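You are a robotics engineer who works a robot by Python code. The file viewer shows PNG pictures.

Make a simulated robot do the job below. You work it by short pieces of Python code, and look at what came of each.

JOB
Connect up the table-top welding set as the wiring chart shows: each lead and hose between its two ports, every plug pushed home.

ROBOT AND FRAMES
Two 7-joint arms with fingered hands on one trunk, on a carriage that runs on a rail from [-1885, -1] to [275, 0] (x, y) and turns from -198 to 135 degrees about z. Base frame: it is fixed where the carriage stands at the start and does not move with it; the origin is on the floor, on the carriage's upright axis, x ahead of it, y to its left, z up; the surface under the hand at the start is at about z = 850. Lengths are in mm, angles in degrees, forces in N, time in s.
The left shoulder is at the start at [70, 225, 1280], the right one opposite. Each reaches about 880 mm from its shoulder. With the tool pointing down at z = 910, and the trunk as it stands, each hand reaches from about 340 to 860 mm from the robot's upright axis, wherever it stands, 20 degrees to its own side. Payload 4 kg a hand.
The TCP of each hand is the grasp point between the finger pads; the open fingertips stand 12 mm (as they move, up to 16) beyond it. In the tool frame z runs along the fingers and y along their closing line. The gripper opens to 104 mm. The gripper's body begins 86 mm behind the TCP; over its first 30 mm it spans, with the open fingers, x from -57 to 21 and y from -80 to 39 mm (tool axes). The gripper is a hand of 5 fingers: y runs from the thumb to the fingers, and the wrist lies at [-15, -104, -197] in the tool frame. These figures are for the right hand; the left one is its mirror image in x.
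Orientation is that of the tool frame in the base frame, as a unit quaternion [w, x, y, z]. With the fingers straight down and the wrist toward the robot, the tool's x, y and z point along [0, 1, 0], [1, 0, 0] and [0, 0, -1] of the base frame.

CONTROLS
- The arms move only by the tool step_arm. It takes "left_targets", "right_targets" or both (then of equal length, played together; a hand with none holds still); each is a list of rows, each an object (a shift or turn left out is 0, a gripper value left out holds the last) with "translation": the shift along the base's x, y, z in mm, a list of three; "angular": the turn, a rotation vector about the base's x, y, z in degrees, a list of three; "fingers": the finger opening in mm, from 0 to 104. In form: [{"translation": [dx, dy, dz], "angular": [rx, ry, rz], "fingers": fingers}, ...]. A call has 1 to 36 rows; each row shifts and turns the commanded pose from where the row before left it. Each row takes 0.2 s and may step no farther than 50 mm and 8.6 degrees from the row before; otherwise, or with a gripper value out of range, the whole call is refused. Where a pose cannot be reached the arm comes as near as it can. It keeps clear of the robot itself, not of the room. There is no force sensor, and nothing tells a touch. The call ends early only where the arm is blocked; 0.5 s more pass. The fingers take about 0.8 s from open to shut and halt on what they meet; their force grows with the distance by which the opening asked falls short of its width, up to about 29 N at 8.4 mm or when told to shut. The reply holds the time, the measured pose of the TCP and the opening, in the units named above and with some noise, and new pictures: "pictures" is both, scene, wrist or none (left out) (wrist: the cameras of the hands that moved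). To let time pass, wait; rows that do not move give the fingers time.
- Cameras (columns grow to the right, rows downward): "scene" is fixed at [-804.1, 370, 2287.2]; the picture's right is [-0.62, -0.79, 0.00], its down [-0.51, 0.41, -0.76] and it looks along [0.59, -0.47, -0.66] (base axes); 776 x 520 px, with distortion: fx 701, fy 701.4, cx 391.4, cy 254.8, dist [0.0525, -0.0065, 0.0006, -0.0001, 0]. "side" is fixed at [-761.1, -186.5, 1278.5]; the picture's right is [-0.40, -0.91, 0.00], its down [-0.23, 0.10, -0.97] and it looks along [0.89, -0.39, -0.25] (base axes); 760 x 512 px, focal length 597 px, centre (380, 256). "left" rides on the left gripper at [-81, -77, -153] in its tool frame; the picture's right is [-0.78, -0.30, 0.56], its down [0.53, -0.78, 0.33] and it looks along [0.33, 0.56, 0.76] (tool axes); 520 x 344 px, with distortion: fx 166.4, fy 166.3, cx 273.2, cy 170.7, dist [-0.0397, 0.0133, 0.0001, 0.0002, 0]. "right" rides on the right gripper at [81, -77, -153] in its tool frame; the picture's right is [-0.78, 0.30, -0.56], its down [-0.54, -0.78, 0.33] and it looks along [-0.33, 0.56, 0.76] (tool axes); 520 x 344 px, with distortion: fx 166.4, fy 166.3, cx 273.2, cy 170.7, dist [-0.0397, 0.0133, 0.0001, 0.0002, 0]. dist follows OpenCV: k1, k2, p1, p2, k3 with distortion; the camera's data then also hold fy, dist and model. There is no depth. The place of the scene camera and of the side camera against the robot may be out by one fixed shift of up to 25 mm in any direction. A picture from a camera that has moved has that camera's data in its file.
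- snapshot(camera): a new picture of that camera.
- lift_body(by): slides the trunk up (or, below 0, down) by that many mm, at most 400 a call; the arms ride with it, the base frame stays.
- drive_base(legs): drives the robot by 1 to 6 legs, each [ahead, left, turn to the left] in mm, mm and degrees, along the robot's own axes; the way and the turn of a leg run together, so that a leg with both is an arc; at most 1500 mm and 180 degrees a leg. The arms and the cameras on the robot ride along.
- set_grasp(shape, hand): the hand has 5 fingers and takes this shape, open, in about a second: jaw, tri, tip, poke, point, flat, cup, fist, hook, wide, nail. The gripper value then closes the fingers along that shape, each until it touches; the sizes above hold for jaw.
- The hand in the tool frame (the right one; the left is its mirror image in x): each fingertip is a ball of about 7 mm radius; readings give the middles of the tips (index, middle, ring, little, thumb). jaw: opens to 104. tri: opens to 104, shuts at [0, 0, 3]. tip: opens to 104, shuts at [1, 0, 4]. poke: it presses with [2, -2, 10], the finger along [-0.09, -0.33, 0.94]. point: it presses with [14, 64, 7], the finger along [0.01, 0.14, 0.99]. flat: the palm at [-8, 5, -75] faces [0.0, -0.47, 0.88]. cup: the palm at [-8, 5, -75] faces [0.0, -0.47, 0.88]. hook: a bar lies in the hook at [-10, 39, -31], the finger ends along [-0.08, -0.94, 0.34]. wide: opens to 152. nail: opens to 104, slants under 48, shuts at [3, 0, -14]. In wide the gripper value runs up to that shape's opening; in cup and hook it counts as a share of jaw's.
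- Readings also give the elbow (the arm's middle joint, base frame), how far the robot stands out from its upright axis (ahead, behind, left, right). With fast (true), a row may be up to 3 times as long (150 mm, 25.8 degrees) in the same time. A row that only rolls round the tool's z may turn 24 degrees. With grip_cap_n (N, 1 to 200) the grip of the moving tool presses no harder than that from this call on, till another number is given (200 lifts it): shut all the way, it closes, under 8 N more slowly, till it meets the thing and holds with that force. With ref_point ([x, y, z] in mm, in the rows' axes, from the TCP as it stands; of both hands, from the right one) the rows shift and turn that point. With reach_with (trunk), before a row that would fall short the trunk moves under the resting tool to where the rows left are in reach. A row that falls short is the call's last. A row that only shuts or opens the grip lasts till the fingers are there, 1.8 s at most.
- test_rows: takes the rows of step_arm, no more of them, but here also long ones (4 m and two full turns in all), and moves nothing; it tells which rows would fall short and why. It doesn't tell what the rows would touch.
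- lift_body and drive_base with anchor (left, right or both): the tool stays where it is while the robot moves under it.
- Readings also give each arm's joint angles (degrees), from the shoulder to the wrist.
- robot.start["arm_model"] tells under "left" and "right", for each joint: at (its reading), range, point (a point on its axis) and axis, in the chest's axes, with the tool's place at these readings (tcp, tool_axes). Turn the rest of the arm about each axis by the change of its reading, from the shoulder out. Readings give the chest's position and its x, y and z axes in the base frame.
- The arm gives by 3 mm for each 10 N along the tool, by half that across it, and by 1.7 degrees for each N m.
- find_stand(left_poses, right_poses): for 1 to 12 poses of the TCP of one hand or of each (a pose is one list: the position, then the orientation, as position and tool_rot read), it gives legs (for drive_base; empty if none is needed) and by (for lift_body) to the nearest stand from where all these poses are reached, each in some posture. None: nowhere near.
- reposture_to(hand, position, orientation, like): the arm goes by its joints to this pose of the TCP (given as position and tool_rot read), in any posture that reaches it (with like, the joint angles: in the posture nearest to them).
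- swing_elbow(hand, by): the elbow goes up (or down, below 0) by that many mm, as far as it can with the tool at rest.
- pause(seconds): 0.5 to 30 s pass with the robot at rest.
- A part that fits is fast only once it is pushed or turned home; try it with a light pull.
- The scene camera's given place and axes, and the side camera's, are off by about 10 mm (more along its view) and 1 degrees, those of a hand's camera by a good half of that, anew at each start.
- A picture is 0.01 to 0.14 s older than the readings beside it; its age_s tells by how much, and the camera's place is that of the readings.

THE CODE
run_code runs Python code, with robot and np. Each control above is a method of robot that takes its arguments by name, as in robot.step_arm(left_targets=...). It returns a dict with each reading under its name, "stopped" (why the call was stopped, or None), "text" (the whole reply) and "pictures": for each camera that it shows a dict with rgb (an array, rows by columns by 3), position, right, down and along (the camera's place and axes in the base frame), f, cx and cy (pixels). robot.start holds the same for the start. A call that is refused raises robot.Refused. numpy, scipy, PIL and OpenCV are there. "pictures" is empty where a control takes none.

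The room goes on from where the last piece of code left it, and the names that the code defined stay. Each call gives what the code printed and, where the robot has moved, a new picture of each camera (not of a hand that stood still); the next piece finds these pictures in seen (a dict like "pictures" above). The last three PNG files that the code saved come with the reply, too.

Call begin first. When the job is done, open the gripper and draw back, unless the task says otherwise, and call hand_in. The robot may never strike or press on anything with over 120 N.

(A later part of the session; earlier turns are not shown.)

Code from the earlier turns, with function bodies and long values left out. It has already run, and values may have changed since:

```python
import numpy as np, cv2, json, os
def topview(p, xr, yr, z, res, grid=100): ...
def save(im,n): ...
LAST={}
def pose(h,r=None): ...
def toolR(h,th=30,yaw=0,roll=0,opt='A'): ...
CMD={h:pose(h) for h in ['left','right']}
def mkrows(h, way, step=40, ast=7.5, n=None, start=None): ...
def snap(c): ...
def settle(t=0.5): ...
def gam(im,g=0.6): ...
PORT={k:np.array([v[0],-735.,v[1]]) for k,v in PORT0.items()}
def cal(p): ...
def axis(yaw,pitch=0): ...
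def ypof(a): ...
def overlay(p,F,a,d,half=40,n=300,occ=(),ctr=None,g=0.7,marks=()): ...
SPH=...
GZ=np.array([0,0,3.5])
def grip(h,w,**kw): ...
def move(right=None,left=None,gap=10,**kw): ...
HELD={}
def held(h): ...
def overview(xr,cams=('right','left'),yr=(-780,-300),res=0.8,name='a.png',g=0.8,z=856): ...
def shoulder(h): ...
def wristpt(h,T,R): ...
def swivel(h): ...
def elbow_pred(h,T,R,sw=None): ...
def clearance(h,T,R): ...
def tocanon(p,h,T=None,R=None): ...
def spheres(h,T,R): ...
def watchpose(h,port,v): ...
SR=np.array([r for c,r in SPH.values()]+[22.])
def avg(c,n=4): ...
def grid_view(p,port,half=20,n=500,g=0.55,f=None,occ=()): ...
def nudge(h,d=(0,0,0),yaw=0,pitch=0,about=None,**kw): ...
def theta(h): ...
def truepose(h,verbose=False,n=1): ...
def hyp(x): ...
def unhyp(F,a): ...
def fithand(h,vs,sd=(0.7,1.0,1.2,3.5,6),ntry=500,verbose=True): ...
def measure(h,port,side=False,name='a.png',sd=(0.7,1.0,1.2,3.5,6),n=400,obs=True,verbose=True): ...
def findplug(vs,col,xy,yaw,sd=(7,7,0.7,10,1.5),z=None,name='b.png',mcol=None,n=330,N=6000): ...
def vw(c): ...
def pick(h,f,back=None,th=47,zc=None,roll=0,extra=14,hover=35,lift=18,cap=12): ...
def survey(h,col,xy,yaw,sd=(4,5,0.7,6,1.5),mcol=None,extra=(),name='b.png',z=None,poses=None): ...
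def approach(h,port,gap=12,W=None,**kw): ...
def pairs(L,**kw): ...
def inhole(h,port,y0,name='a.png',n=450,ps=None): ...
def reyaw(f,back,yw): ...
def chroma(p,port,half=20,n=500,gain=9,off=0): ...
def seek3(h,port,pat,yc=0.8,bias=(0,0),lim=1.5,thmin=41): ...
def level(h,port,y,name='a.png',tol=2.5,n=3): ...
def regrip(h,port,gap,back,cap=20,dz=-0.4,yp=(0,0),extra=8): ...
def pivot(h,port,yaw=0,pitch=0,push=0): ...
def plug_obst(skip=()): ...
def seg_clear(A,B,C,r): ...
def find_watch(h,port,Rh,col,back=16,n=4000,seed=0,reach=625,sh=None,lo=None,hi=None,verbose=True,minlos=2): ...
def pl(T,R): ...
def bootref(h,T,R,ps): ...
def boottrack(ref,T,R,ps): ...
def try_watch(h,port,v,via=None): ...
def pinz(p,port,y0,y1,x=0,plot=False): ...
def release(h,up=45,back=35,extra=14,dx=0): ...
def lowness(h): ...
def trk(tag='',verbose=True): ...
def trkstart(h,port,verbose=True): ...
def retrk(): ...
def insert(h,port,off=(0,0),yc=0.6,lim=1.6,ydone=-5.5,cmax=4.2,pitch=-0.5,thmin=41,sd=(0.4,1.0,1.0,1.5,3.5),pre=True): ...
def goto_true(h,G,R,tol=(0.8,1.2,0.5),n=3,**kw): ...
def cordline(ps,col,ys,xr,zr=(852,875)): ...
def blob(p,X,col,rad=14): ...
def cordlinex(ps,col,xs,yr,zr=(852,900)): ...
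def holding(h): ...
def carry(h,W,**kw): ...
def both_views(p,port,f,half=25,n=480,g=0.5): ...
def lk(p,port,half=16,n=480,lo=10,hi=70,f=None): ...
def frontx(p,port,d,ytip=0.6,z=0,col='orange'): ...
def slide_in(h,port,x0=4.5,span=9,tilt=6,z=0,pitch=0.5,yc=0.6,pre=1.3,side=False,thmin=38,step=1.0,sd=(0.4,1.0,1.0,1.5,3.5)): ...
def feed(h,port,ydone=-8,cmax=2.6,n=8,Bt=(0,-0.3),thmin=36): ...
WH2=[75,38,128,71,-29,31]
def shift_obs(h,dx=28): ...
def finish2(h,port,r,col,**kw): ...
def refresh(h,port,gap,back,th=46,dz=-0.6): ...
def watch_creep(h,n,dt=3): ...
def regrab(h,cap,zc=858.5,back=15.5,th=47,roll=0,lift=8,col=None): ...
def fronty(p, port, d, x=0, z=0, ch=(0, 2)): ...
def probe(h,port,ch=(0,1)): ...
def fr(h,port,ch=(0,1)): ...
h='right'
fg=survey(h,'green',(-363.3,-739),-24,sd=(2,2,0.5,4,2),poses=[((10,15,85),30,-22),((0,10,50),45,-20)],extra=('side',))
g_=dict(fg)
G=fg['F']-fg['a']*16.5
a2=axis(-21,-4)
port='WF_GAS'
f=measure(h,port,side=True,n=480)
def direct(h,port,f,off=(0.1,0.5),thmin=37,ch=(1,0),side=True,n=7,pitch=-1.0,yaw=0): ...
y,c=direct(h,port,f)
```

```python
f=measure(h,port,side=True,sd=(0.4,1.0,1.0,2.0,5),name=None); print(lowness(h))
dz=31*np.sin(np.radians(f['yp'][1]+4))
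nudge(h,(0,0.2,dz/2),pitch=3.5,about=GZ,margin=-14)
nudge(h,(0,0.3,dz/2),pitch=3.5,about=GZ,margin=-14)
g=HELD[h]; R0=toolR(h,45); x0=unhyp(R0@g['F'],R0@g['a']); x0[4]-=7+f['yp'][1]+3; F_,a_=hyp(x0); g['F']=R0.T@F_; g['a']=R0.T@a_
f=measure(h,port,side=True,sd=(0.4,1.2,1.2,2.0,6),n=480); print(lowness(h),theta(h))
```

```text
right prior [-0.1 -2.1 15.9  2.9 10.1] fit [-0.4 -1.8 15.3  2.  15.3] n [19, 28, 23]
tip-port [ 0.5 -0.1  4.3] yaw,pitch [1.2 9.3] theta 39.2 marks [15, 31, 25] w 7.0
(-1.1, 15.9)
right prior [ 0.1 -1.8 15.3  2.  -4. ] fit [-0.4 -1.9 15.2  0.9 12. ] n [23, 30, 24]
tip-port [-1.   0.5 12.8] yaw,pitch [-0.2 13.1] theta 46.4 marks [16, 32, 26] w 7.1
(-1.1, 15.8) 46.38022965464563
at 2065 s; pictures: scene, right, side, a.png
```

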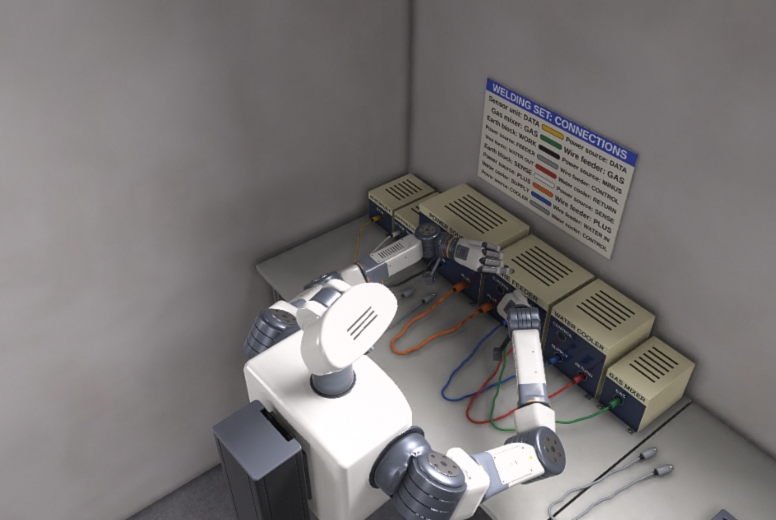

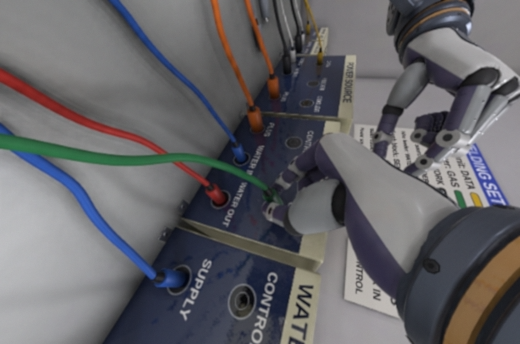

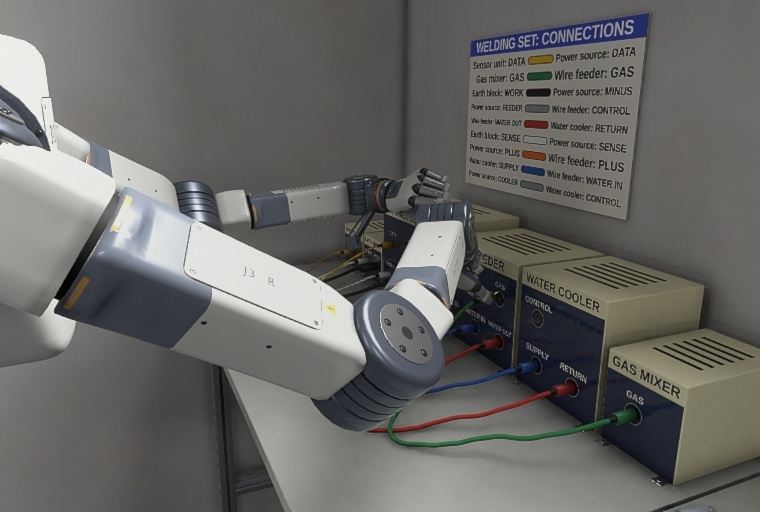

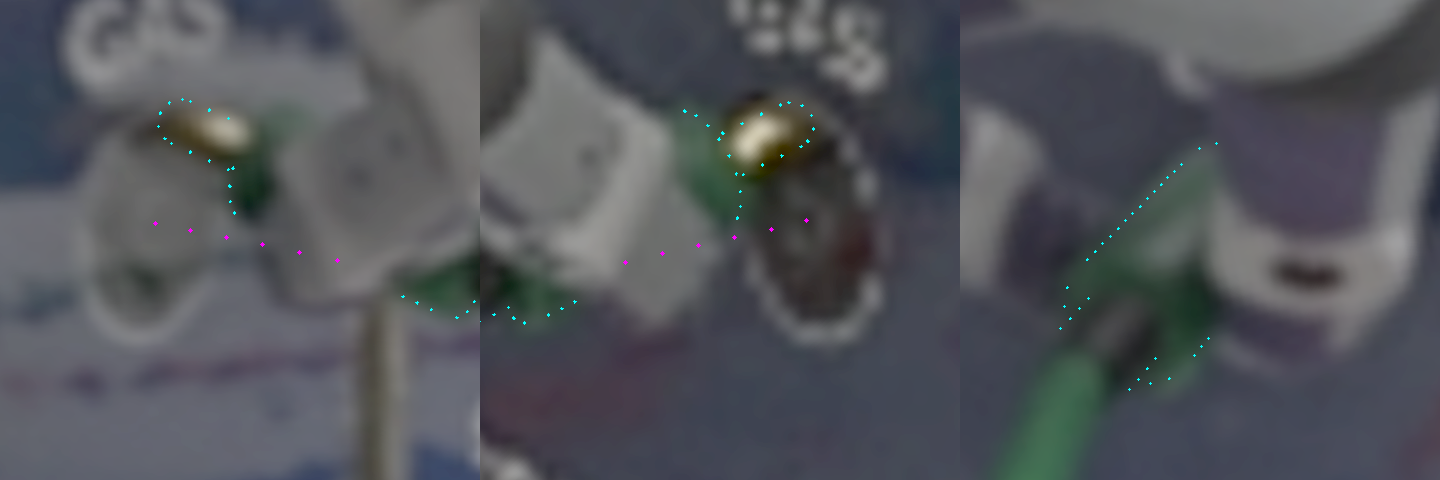

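```python
nudge(h,(0,6,-3),margin=-14)
grip(h,0,grip_cap_n=16); settle()
nudge(h,(0,0,-3),pitch=-7,about=GZ,margin=-14)
for k in range(2):
    f=measure(h,port,side=True,sd=(0.4,1.0,1.0,2.0,5),n=480); print(lowness(h),theta(h))
    nudge(h,np.array([0,3.5,0.3])-f['tip'],yaw=-f['yp'][0],margin=-14)
f=measure(h,port,side=True,sd=(0.4,1.0,1.0,2.0,4),n=480); print(lowness(h),theta(h))
```

```text
right prior [ 0.2 -1.9 15.2  0.9 12. ] fit [-0.1 -1.8 14.9  2.9 16.9] n [25, 28, 25]
tip-port [0.3 4.6 5.3] yaw,pitch [ 1.9 11.2] theta 39.3 marks [15, 30, 24] w 8.6
(-1.0, 15.9) 39.324996541190586
right prior [ 0.3 -1.8 14.9  2.9 16.9] fit [-0.1 -1.8 14.9  4.  21. ] n [22, 29, 31]
tip-port [0.7 4.1 3.4] yaw,pitch [ 1.2 15.3] theta 39.3 marks [14, 30, 25] w 8.6
(-1.0, 16.0) 39.32411460183304
right prior [ 0.2 -1.8 14.9  4.  21. ] fit [ 0.1 -1.5 16.2  5.  30.5] n [19, 31, 25]
tip-port [0.2 4.3 5.9] yaw,pitch [ 0.9 24.7] theta 39.4 marks [17, 32, 27] w 7.7
(-0.9, 17.2) 39.365730089381785
at 2075 s; pictures: scene, right, side, a.png
```

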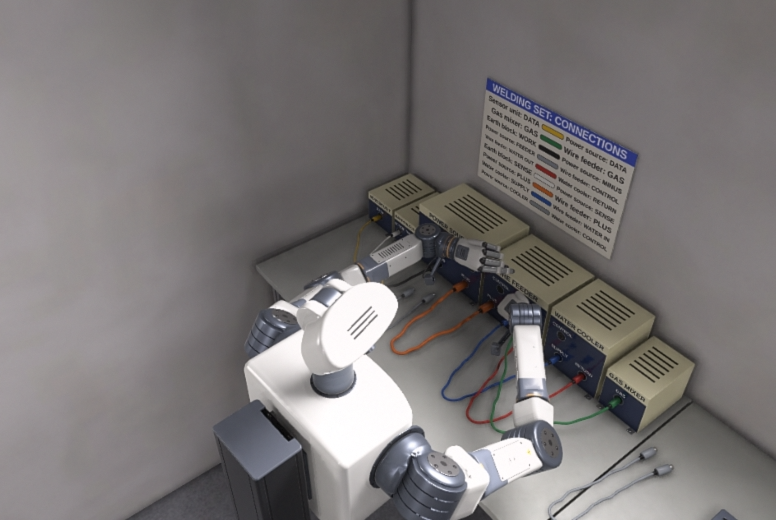

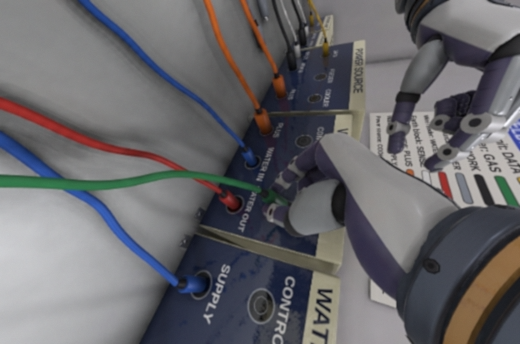

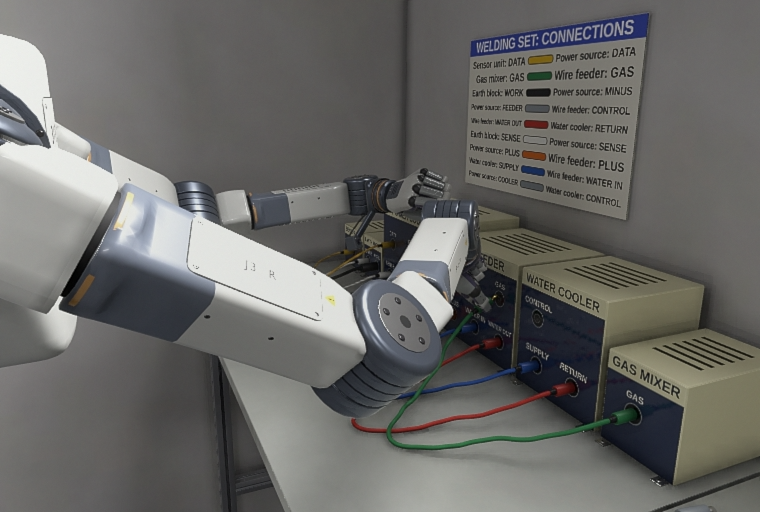

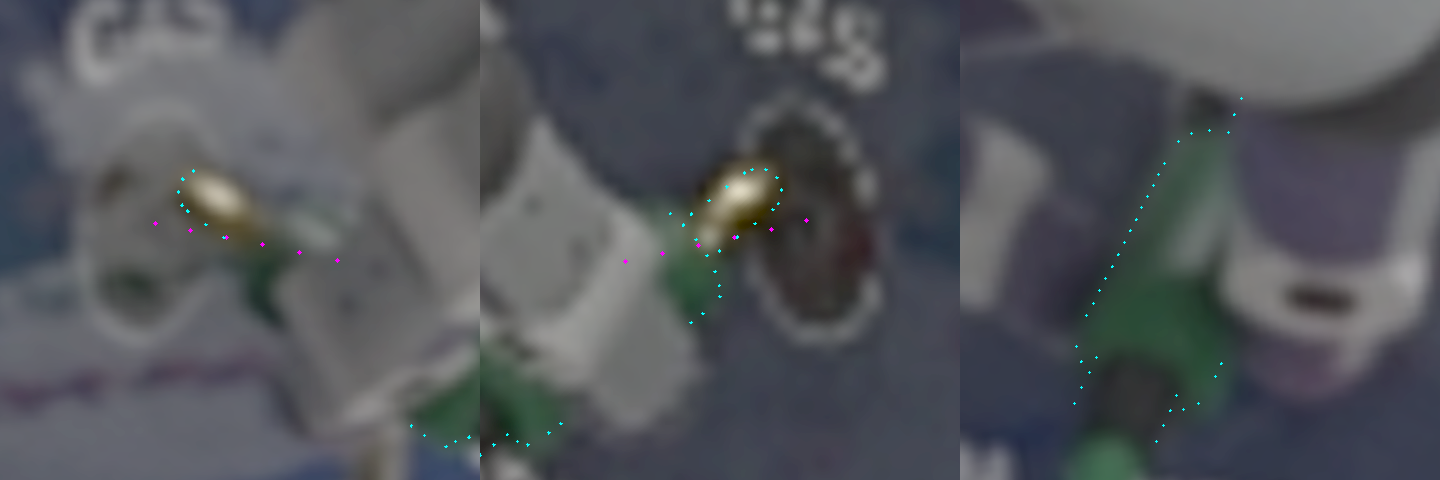

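```python
carry(h,[(CMD[h][0]+[0,45,0],CMD[h][1])],step=12); grip(h,0,grip_cap_n=12)
move(left=[(CMD['left'][0]+[60,30,0],None),(np.array([190,-600,1050.]),toolR('left',25,10))],quiet=True); settle()
print(holding(h))
overview((-330,250),cams=('left',),res=0.6,name='a.png')
save(gam(topview(cal(snap('scene')),(-330,250),(-780,-300),856,0.6,50),0.9),'b.png')
```

```text
True
at 2082 s; pictures: scene, right, left, side, a.png, b.png
```

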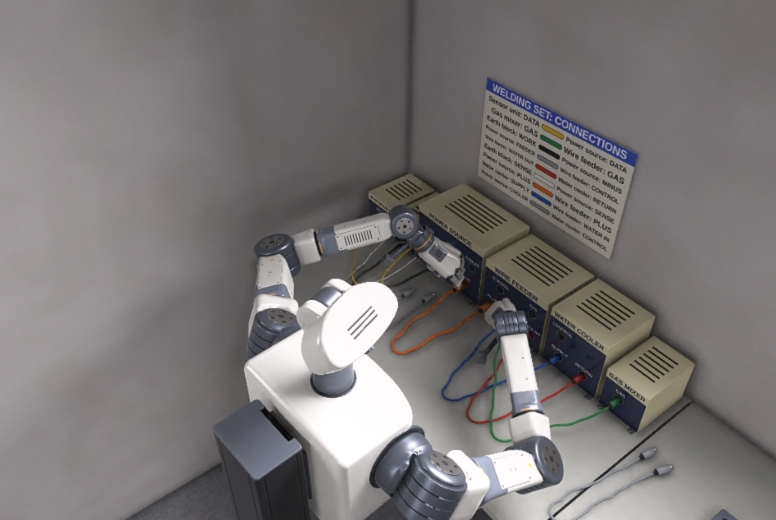

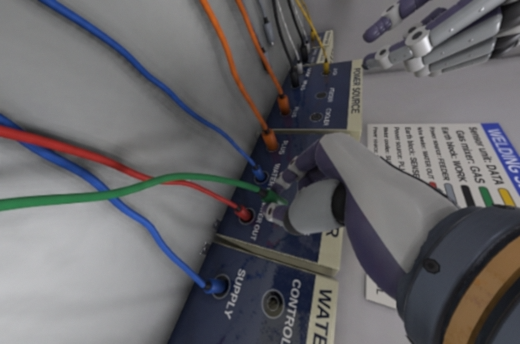

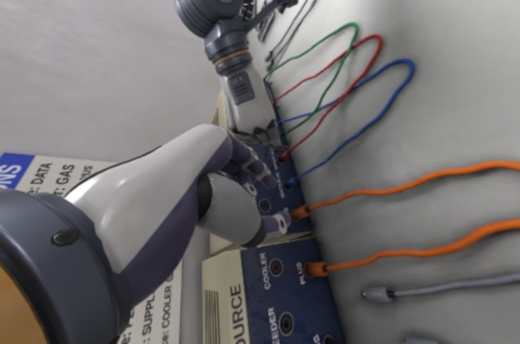

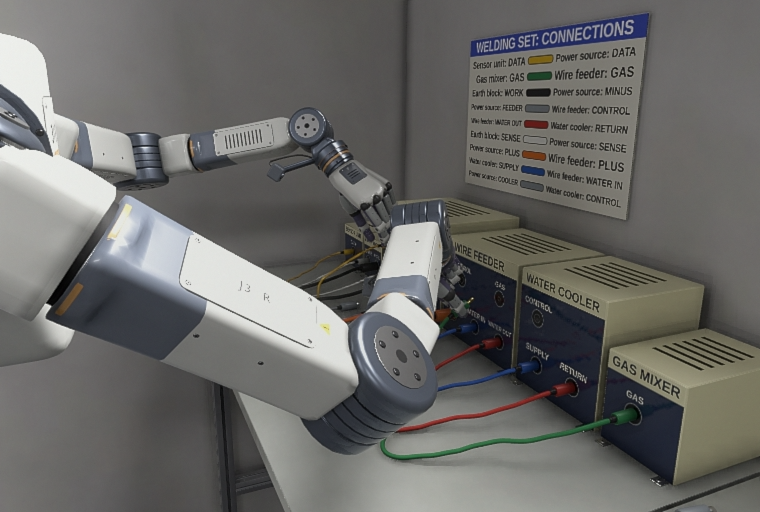

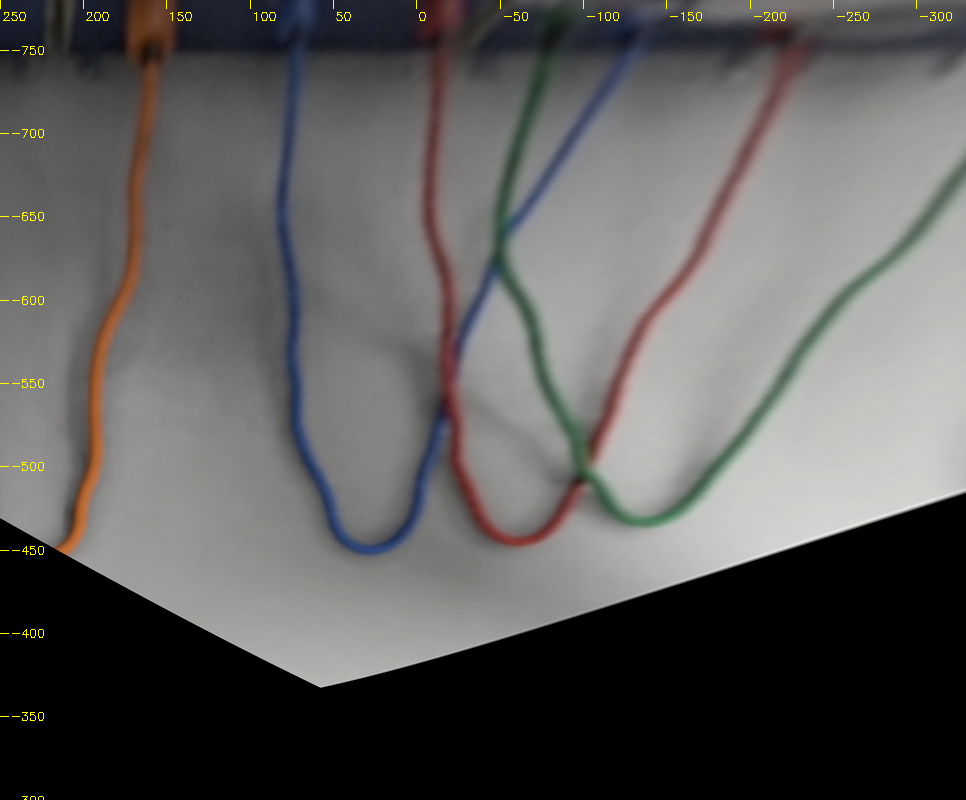

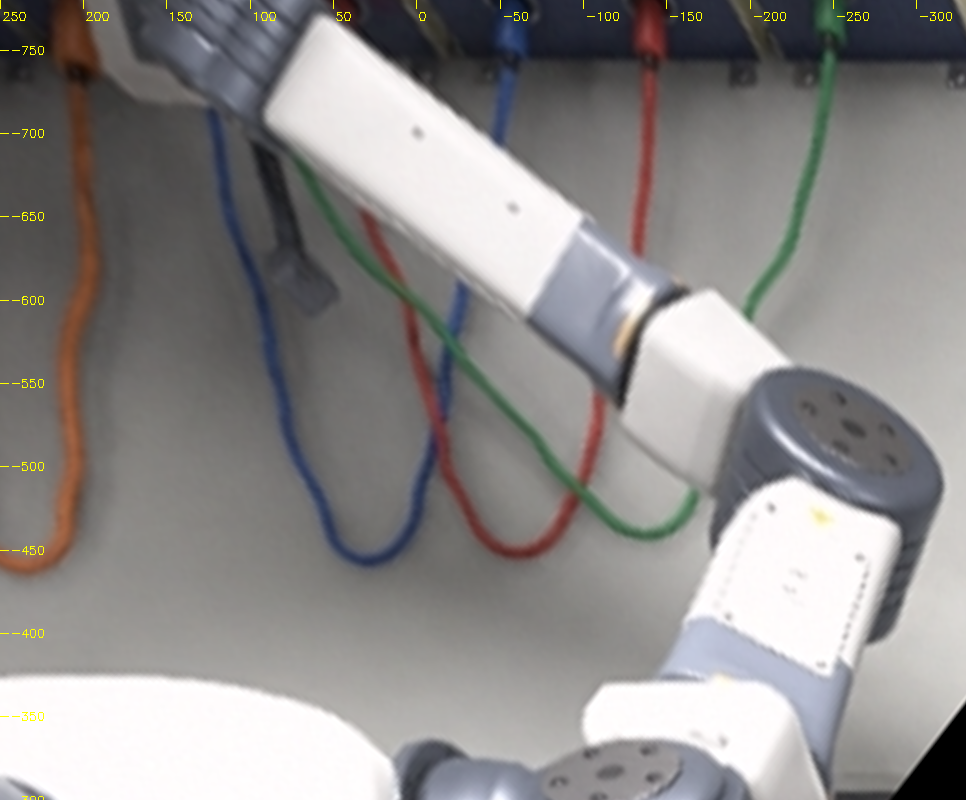

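```python
g=HELD[h]; R0=toolR(h,45); x0=unhyp(R0@g['F'],R0@g['a']); x0[4]=36; F_,a_=hyp(x0); g['F']=R0.T@F_; g['a']=R0.T@a_
T,Rm,q=truepose(h,n=2); fithand(h,[tocanon(p,h,T,Rm) for p in (vw('side'),q)],(0.5,1.2,1.5,3,8)); print(lowness(h))
move(left=(np.array([195,-600,975.]),toolR('left',35,0)),quiet=True)
carry(h,[(np.array([38,-605,925.]),toolR(h,36,10)),(np.array([38,-598,884.]),toolR(h,36,12))],step=12,ast=4); settle()
print(holding(h))
e=goto_true(h,[38,-598,878],toolR(h,36,12))
T,Rm,q=truepose(h,n=2); pl=vw('left'); fithand(h,[tocanon(p,h,T,Rm) for p in (pl,q)],(0.5,1.2,1.5,3,8)); print(lowness(h))
g=HELD[h]; q['nomask']=True
save(np.hstack([overlay(p,T+Rm@g['F'],Rm@g['a'],g['d'],45,450) for p in (pl,q)]),'a.png')
```

```text
right prior [ 0.2 -1.5 16.2  5.  36. ] fit [-0.2 -2.  16.9  3.4 37.6] n [36, 23]
(-0.5, 16.9)
True
right prior [ 0.1 -2.  16.9  3.4 37.6] fit [-0.2 -2.3 17.   4.5 22.2] n [21, 24]
(-0.4, 16.8)
at 2090 s; pictures: scene, right, left, side, a.png
```

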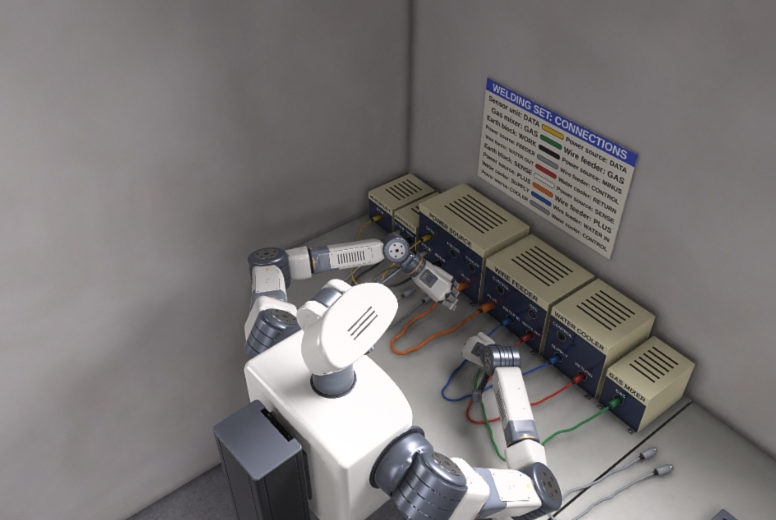

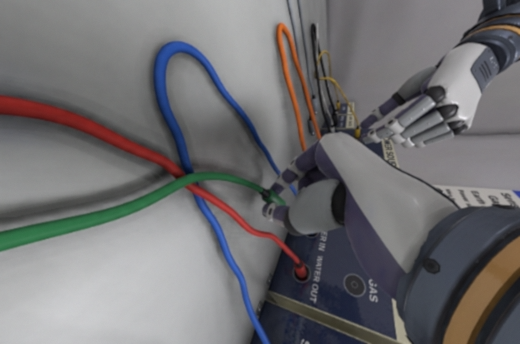

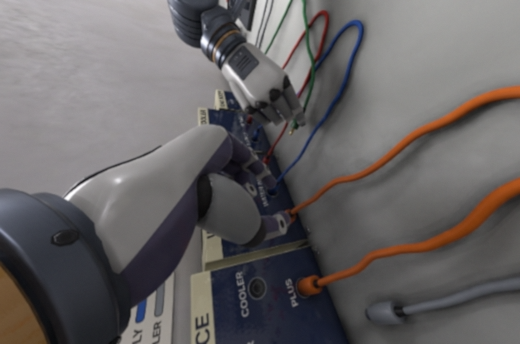

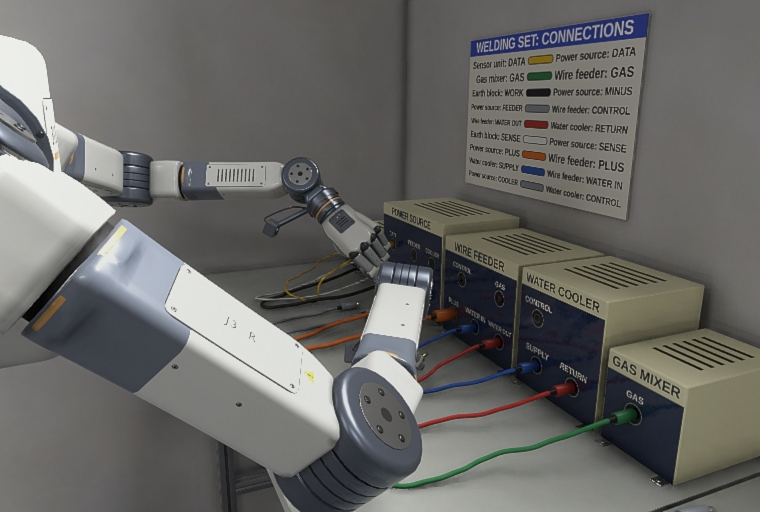

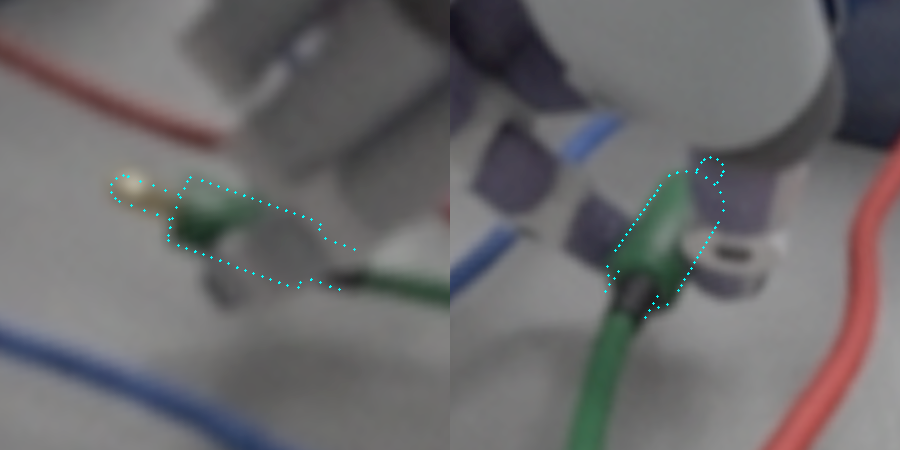

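```python
def inhand(h,cams,sd=(0.6,1.2,1.5,3,6),name='a.png'):
    T,Rm,q=truepose(h,n=2); ps=[vw(c) for c in cams]; fithand(h,[tocanon(p,h,T,Rm) for p in ps+[q]],sd); g=HELD[h]; q['nomask']=True
    f=dict(F=T+Rm@g['F'],a=Rm@g['a'],d=g['d'],col=g['col']); f['yp']=np.array(ypof(f['a']))
    if name: save(np.hstack([overlay(p,f['F'],f['a'],g['d'],35,420) for p in ps+[q]]),name)
    print('  world F',np.round(f['F'],1),f['yp'],'pinch',np.round(T+Rm@GZ,1),'lowness',lowness(h)); return f
def setpitch(h,pitch):
    g=HELD[h]; R0=toolR(h,45); x0=unhyp(R0@g['F'],R0@g['a']); x0[4]=pitch; F_,a_=hyp(x0); g['F']=R0.T@F_; g['a']=R0.T@a_
R=toolR(h,40,14)
move(**{h:(CMD[h][0]+[0,0,-10],R)},quiet=True,step=4); settle()
e=goto_true(h,[38,-598,860.0],R,n=2); setpitch(h,5)
f=inhand(h,['left'])
```

```text
right prior [-0.1 -2.3 17.   4.5  5. ] fit [-0.3 -2.5 16.7  4.1 10.1] n [28, 21]
  world F [  43.4 -614.   861.2] [18.3  4.8] pinch [  38.5 -598.   859.8] lowness (0.0, 15.8)
at 2093 s; pictures: scene, right, side, a.png
```

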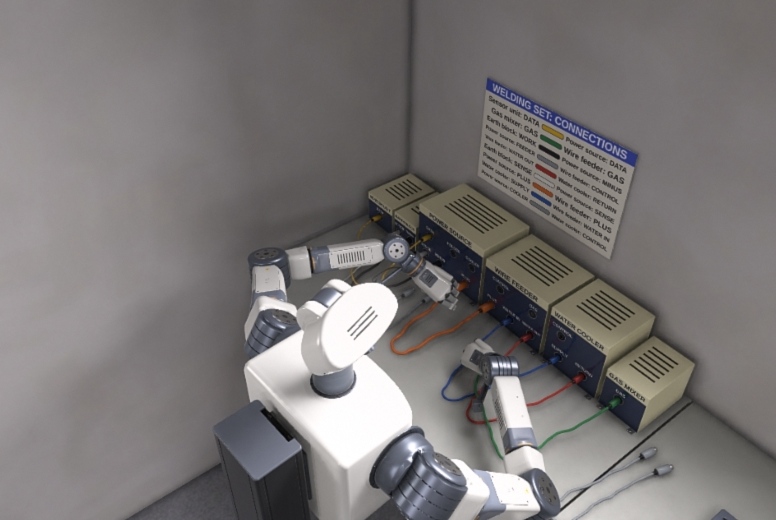

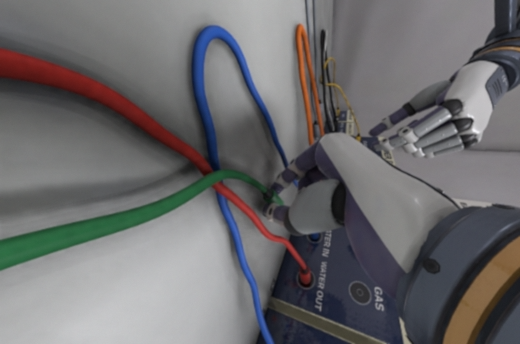

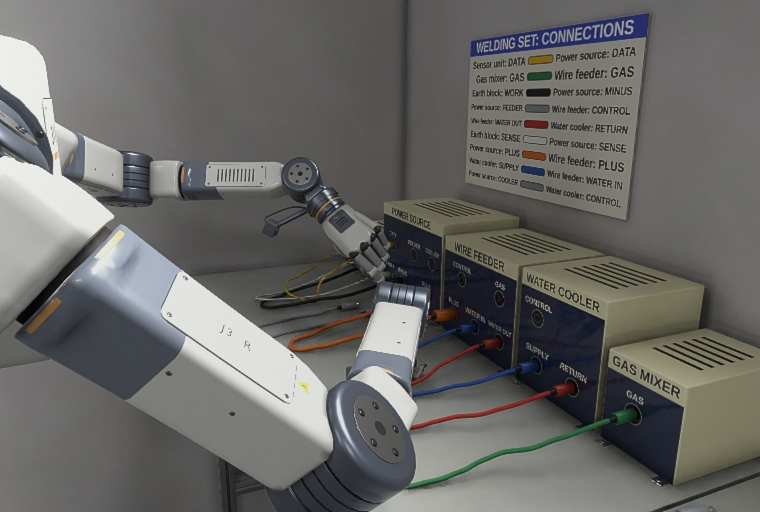

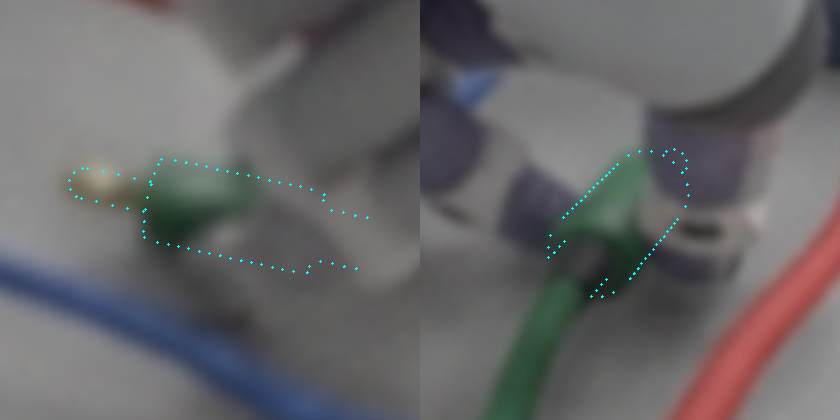

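```python
import inspect
ps=[avg(c,2) for c in ('scene','side')]
save(np.hstack([cv2.resize(gam(ps[0]['rgb'],0.8),(776,520)),cv2.resize(gam(ps[1]['rgb'],0.8),(776,520))]),'a.png')
save(np.hstack([cv2.resize(gam(avg(c,2)['rgb'],0.7),None,fx=1.5,fy=1.5) for c in ('left','right')]),'b.png')
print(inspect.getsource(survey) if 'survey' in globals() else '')
print(LAST['text'])
```

```text
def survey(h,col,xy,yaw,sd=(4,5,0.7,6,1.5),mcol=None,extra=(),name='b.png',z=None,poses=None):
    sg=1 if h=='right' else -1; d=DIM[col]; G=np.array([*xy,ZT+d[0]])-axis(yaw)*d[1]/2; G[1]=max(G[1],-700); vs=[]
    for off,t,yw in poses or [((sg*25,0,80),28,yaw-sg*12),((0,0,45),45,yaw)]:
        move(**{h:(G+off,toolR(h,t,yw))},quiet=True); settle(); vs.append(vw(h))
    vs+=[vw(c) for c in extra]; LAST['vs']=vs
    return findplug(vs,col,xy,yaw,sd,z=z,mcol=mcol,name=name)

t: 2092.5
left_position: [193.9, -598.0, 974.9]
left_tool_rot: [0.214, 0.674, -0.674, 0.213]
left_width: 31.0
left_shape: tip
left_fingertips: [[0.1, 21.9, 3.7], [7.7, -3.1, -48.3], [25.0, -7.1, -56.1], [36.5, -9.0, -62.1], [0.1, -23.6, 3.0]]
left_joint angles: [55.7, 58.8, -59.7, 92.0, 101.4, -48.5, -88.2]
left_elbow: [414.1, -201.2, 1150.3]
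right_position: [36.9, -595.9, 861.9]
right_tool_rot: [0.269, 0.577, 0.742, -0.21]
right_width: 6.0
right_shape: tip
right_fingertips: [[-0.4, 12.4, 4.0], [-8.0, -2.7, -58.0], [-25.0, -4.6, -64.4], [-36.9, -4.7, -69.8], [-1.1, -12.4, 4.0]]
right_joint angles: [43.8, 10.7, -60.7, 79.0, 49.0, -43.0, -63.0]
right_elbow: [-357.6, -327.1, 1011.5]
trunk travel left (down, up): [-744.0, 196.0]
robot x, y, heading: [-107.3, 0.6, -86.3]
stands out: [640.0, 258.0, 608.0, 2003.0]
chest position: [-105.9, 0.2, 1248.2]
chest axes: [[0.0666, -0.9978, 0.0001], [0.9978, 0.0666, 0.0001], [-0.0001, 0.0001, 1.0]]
at 2094 s; pictures: a.png, b.png
```

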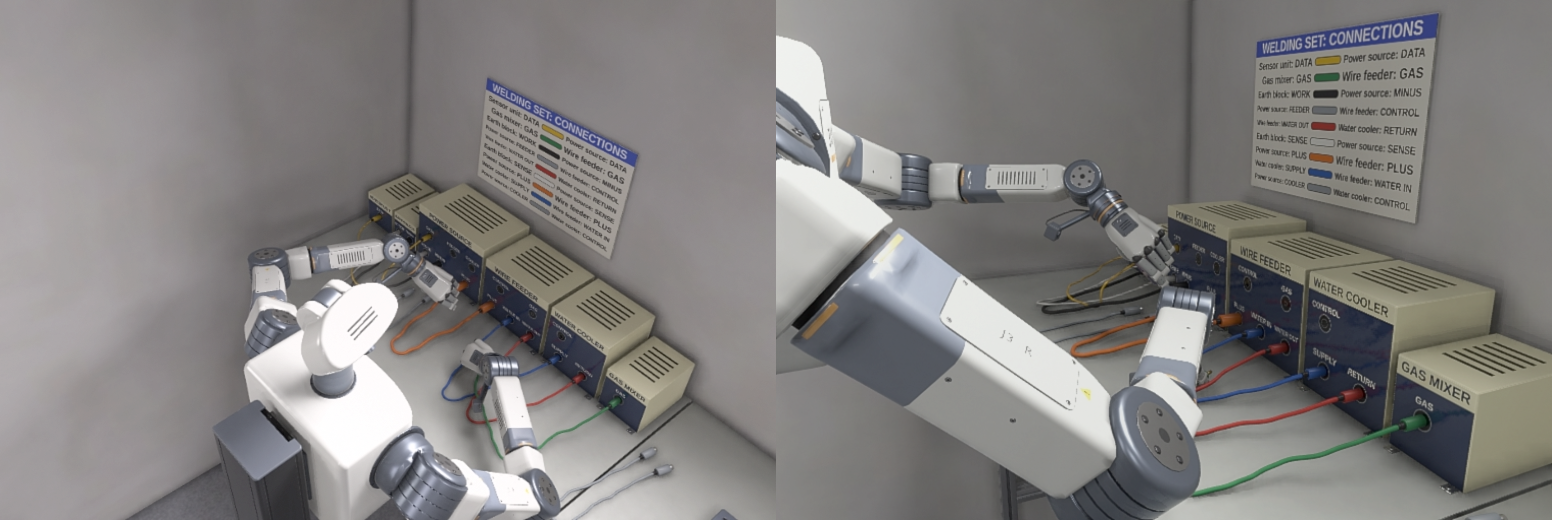

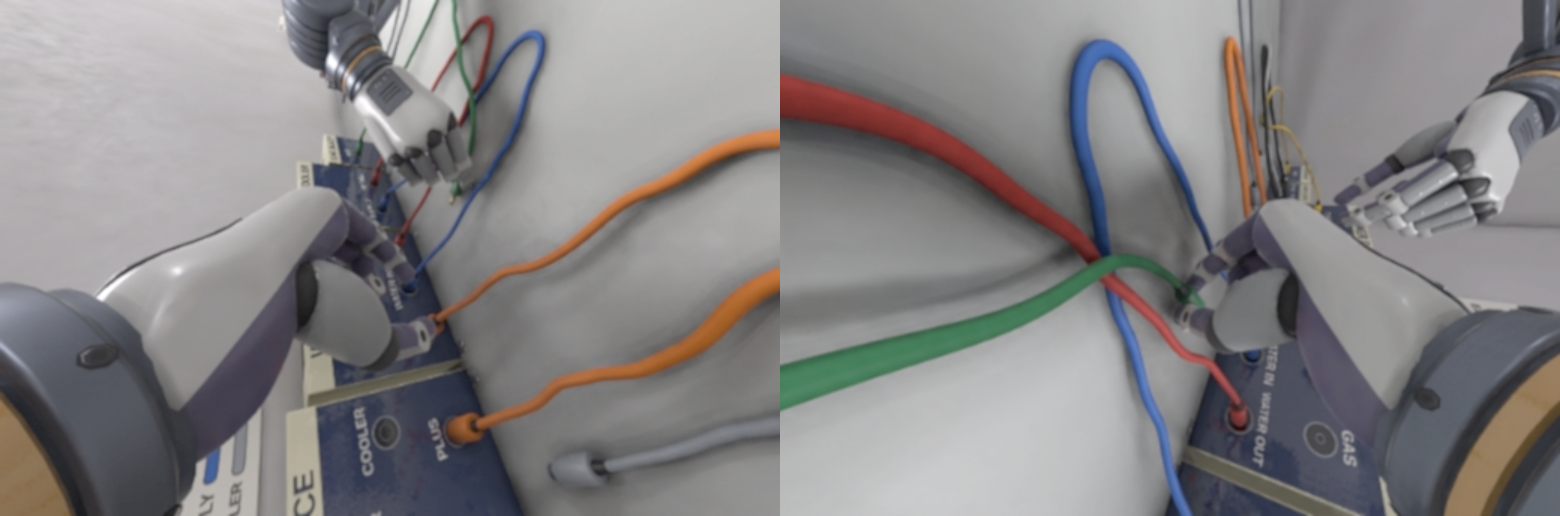

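```python
print(SPH,SR)
am=robot.start['arm_model']['right']; print(am)
for roll in (-50,-60,-70,-80):
    R=toolR('right',45,0,roll); T=PORT['WF_GAS']+[0,18,0]-R@GZ
    S=spheres('right',T,R)
    print(roll,clearance('right',T,R)[:2],'wrist',wristpt('right',T,R).round(),np.linalg.norm(wristpt('right',T,R)-shoulder('right')).round(),(S[:,2]-SR).min().round())
```

```text
{'cam': ((86, -82, -160), 27), 'stalk': ((40, -80, -168), 15), 'wrist': ((-15, -104, -197), 58), 'cuff': ((-15, -62, -140), 42), 'palm': ((-20, -15, -95), 36), 'lilk': ((-48, 33, -46), 8), 'ringk': ((-31, 36, -37), 9), 'midk': ((-11, 38, -32), 9), 'idxk': ((8, 42, -45), 11), 'mcp': ((-46, 38, -85), 12), 'thb': ((10, -45, -65), 15), 'mcp1': ((10, 30, -92), 16), 'mcp2': ((-10, 34, -90), 16), 'mcp3': ((-29, 34, -90), 16), 'back': ((-15, 5, -122), 32), 'prox': ((8, 42, -66), 12)} [27. 15. 58. 42. 36.  8.  9.  9. 11. 12. 15. 16. 16. 16. 32. 12. 22.]
{'at': [-9.19, 67.98, 60.37, 116.08, 81.31, -107.13, 6.91], 'range': [[-66.0, 170.0], [-23.0, 147.0], [-147.0, 147.0], [2.0, 144.0], [-164.0, 164.0], [-115.0, 115.0], [-172.0, 172.0]], 'point': [[70.0, -155.0, 0.0], [70.0, -225.0, 0.0], [63.9, -319.6, -37.8], [61.9, -546.7, -111.5], [125.7, -554.5, -29.3], [252.0, -529.5, 146.1], [285.1, -529.5, 102.2]], 'axis': [[0.0, -1.0, 0.0], [-0.9872, 0.0, 0.1597], [-0.0599, -0.927, -0.3701], [-0.7848, -0.1854, 0.5913], [0.5803, 0.1149, 0.8062], [0.0963, -0.9927, 0.0722], [0.6019, 0.0003, -0.7986]], 'slides': [False, False, False, False, False, False, False], 'tcp': [356.4, -514.4, -51.1], 'tool_axes': [[-0.0003, 1.0, 0.0002], [1.0, 0.0003, 0.0001], [0.0001, 0.0002, -1.0]]}
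-50 [(np.float64(11.3), 'lilk', 'box'), (np.float64(16.0), 'ringk', 'box')] wrist [-158. -601.  989.] 601.0 917.0
-60 [(np.float64(11.3), 'lilk', 'box'), (np.float64(16.0), 'ringk', 'box')] wrist [-159. -601.  957.] 616.0 899.0
-70 [(np.float64(11.3), 'lilk', 'box'), (np.float64(16.0), 'ringk', 'box')] wrist [-154. -601.  926.] 633.0 868.0
-80 [(np.float64(-13.8), 'wrist', 'table'), (np.float64(11.3), 'lilk', 'box')] wrist [-143. -601.  895.] 652.0 837.0
at 2094 s; pictures: none, as the robot has not moved
```

```python
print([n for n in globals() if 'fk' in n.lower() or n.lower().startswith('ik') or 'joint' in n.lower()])
P=PORT['WF_GAS']
for roll in (-55,-65,-70):
    R=toolR('right',45,0,roll); T=P+[0,18,0]-R@GZ
    way=[(CMD['right'][0]+[0,0,50],None),(P+[0,110,-10],toolR('right',45,0,roll*0.7)),(T+[0,30,0],R),(T,R)]
    rows,_=mkrows('right',way); t=robot.test_rows(right_targets=rows); print(roll,len(rows),t['text'][:400])
R=toolR('right',45,0,-65)
for seed in (0,1):
    v=find_watch('right','WF_GAS',R,'green',back=20,seed=seed,lo=[20,15,-20,20,-60,-25],hi=[220,140,140,80,35,45])
```

```text
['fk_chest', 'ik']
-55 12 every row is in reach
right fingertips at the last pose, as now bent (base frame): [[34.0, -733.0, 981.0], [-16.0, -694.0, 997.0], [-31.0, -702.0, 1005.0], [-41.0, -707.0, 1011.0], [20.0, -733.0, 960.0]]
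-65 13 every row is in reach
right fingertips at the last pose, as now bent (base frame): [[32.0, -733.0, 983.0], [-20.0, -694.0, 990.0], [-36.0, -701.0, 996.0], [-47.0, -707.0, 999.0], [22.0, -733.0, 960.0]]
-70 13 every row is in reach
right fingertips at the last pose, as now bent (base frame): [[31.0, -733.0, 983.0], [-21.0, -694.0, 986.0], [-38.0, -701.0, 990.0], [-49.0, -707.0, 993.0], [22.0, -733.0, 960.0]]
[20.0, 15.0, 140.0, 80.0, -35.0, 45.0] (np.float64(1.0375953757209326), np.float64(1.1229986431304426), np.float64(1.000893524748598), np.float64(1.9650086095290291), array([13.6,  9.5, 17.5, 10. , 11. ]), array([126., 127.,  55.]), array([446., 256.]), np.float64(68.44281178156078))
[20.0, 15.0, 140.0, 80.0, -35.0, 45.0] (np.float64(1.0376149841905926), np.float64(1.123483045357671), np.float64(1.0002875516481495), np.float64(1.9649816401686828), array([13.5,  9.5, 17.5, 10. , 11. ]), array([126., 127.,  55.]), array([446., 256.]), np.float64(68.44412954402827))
at 2094 s; pictures: scene, side
```

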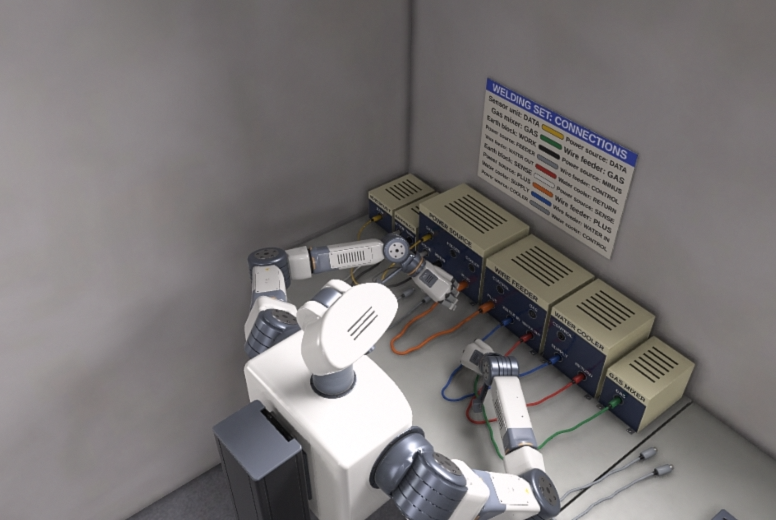

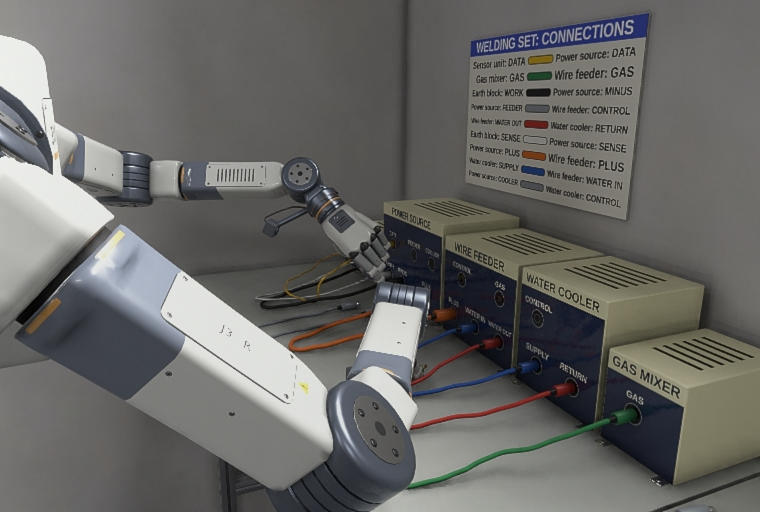

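```python
print(swivel('right'),swivel('left'))
R=toolR('right',45,0,-65); T=P+[0,18,0]-R@GZ
for sw in (30,40,50,60,70): print(sw,elbow_pred('right',T,R,sw=sw))
print(clearance('right',T,R)[:6])
```

```text
(48, 196, 535) (79, 221, 487)
30 (array([-303.7, -324.7, 1008.5]), array([-156.8, -601. ,  941.3]))
40 (array([-316.7, -334.5, 1017.8]), array([-156.8, -601. ,  941.3]))
50 (array([-327.3, -344.9, 1029.4]), array([-156.8, -601. ,  941.3]))
60 (array([-335.1, -355.4, 1042.7]), array([-156.8, -601. ,  941.3]))
70 (array([-340.1, -365.8, 1057.5]), array([-156.8, -601. ,  941.3]))
[(np.float64(11.7), 'lilk', 'box'), (np.float64(16.0), 'ringk', 'box'), (np.float64(26.6), 'midk', 'box'), (np.float64(32.3), 'wrist', 'table'), (np.float64(36.3), 'mcp', 'box'), (np.float64(37.8), 'palm', 'box')]
at 2094 s; pictures: none, as the robot has not moved
```

```python
h='right'; f0=held(h); print(f0)
grip(h,22); settle(0.6)
T,Rm,q=truepose(h,n=2); print('pinch',T+Rm@GZ)
vs=[q,vw('left')]
f=findplug(vs,'green',f0['F'][:2],f0['yp'][0],sd=(3,3,0.6,6,2.0))
```

```text
{'F': array([  42.4, -614. ,  860.7]), 'a': array([ 0.3, -0.9,  0.1]), 'd': [7, 27.3, 2.6, 15, 4.3, 10], 'yp': array([18.3,  5. ])}
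pinch [  38.  -598.2  859.3]
green F [  51.1 -614.1  857.4] yp [27.4 -2.8] n [0, 16] score 14
at 2097 s; pictures: scene, right, side, b.png
```

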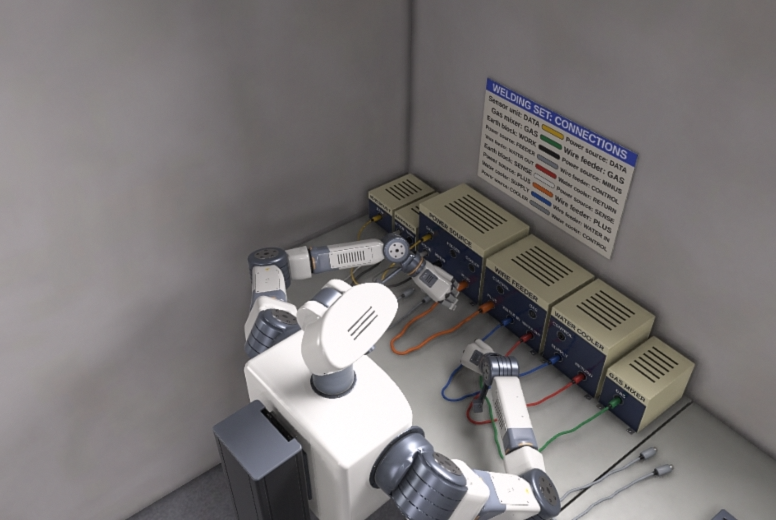

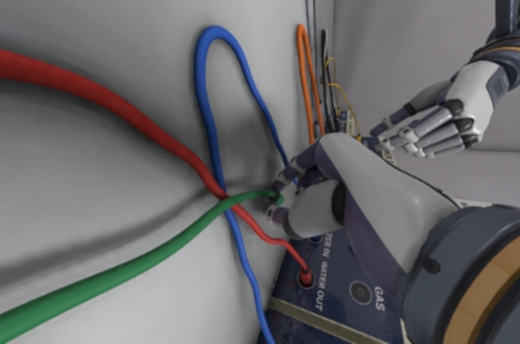

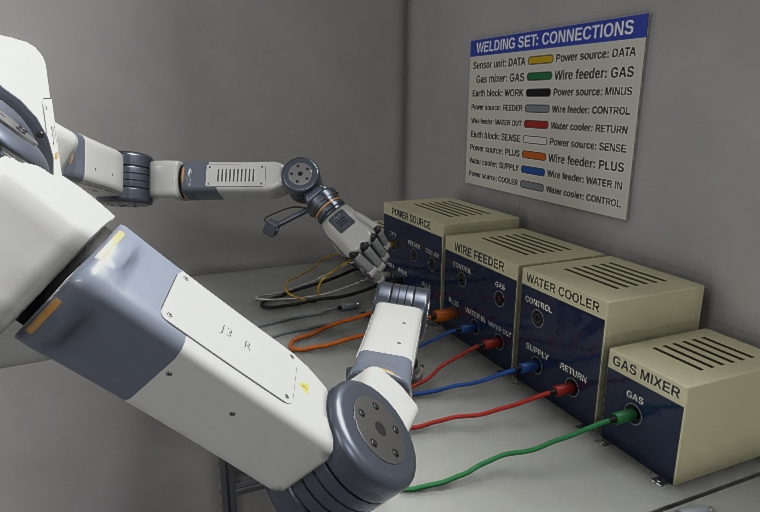

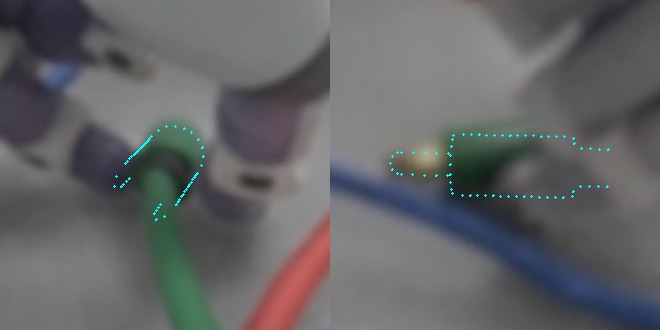

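```python
g_old=HELD.pop('right'); grip(h,26); T,R=CMD[h]
move(right=(T+[0,4,32],R),quiet=True,step=12); settle()
f=survey('right','green',(47,-614),22,sd=(5,4,0.3,8,1.5),extra=('left',))
```

```text
green F [  59.6 -609.   858.2] yp [16.8  0.1] n [7, 9, 28] score 19
at 2102 s; pictures: scene, right, side, b.png
```

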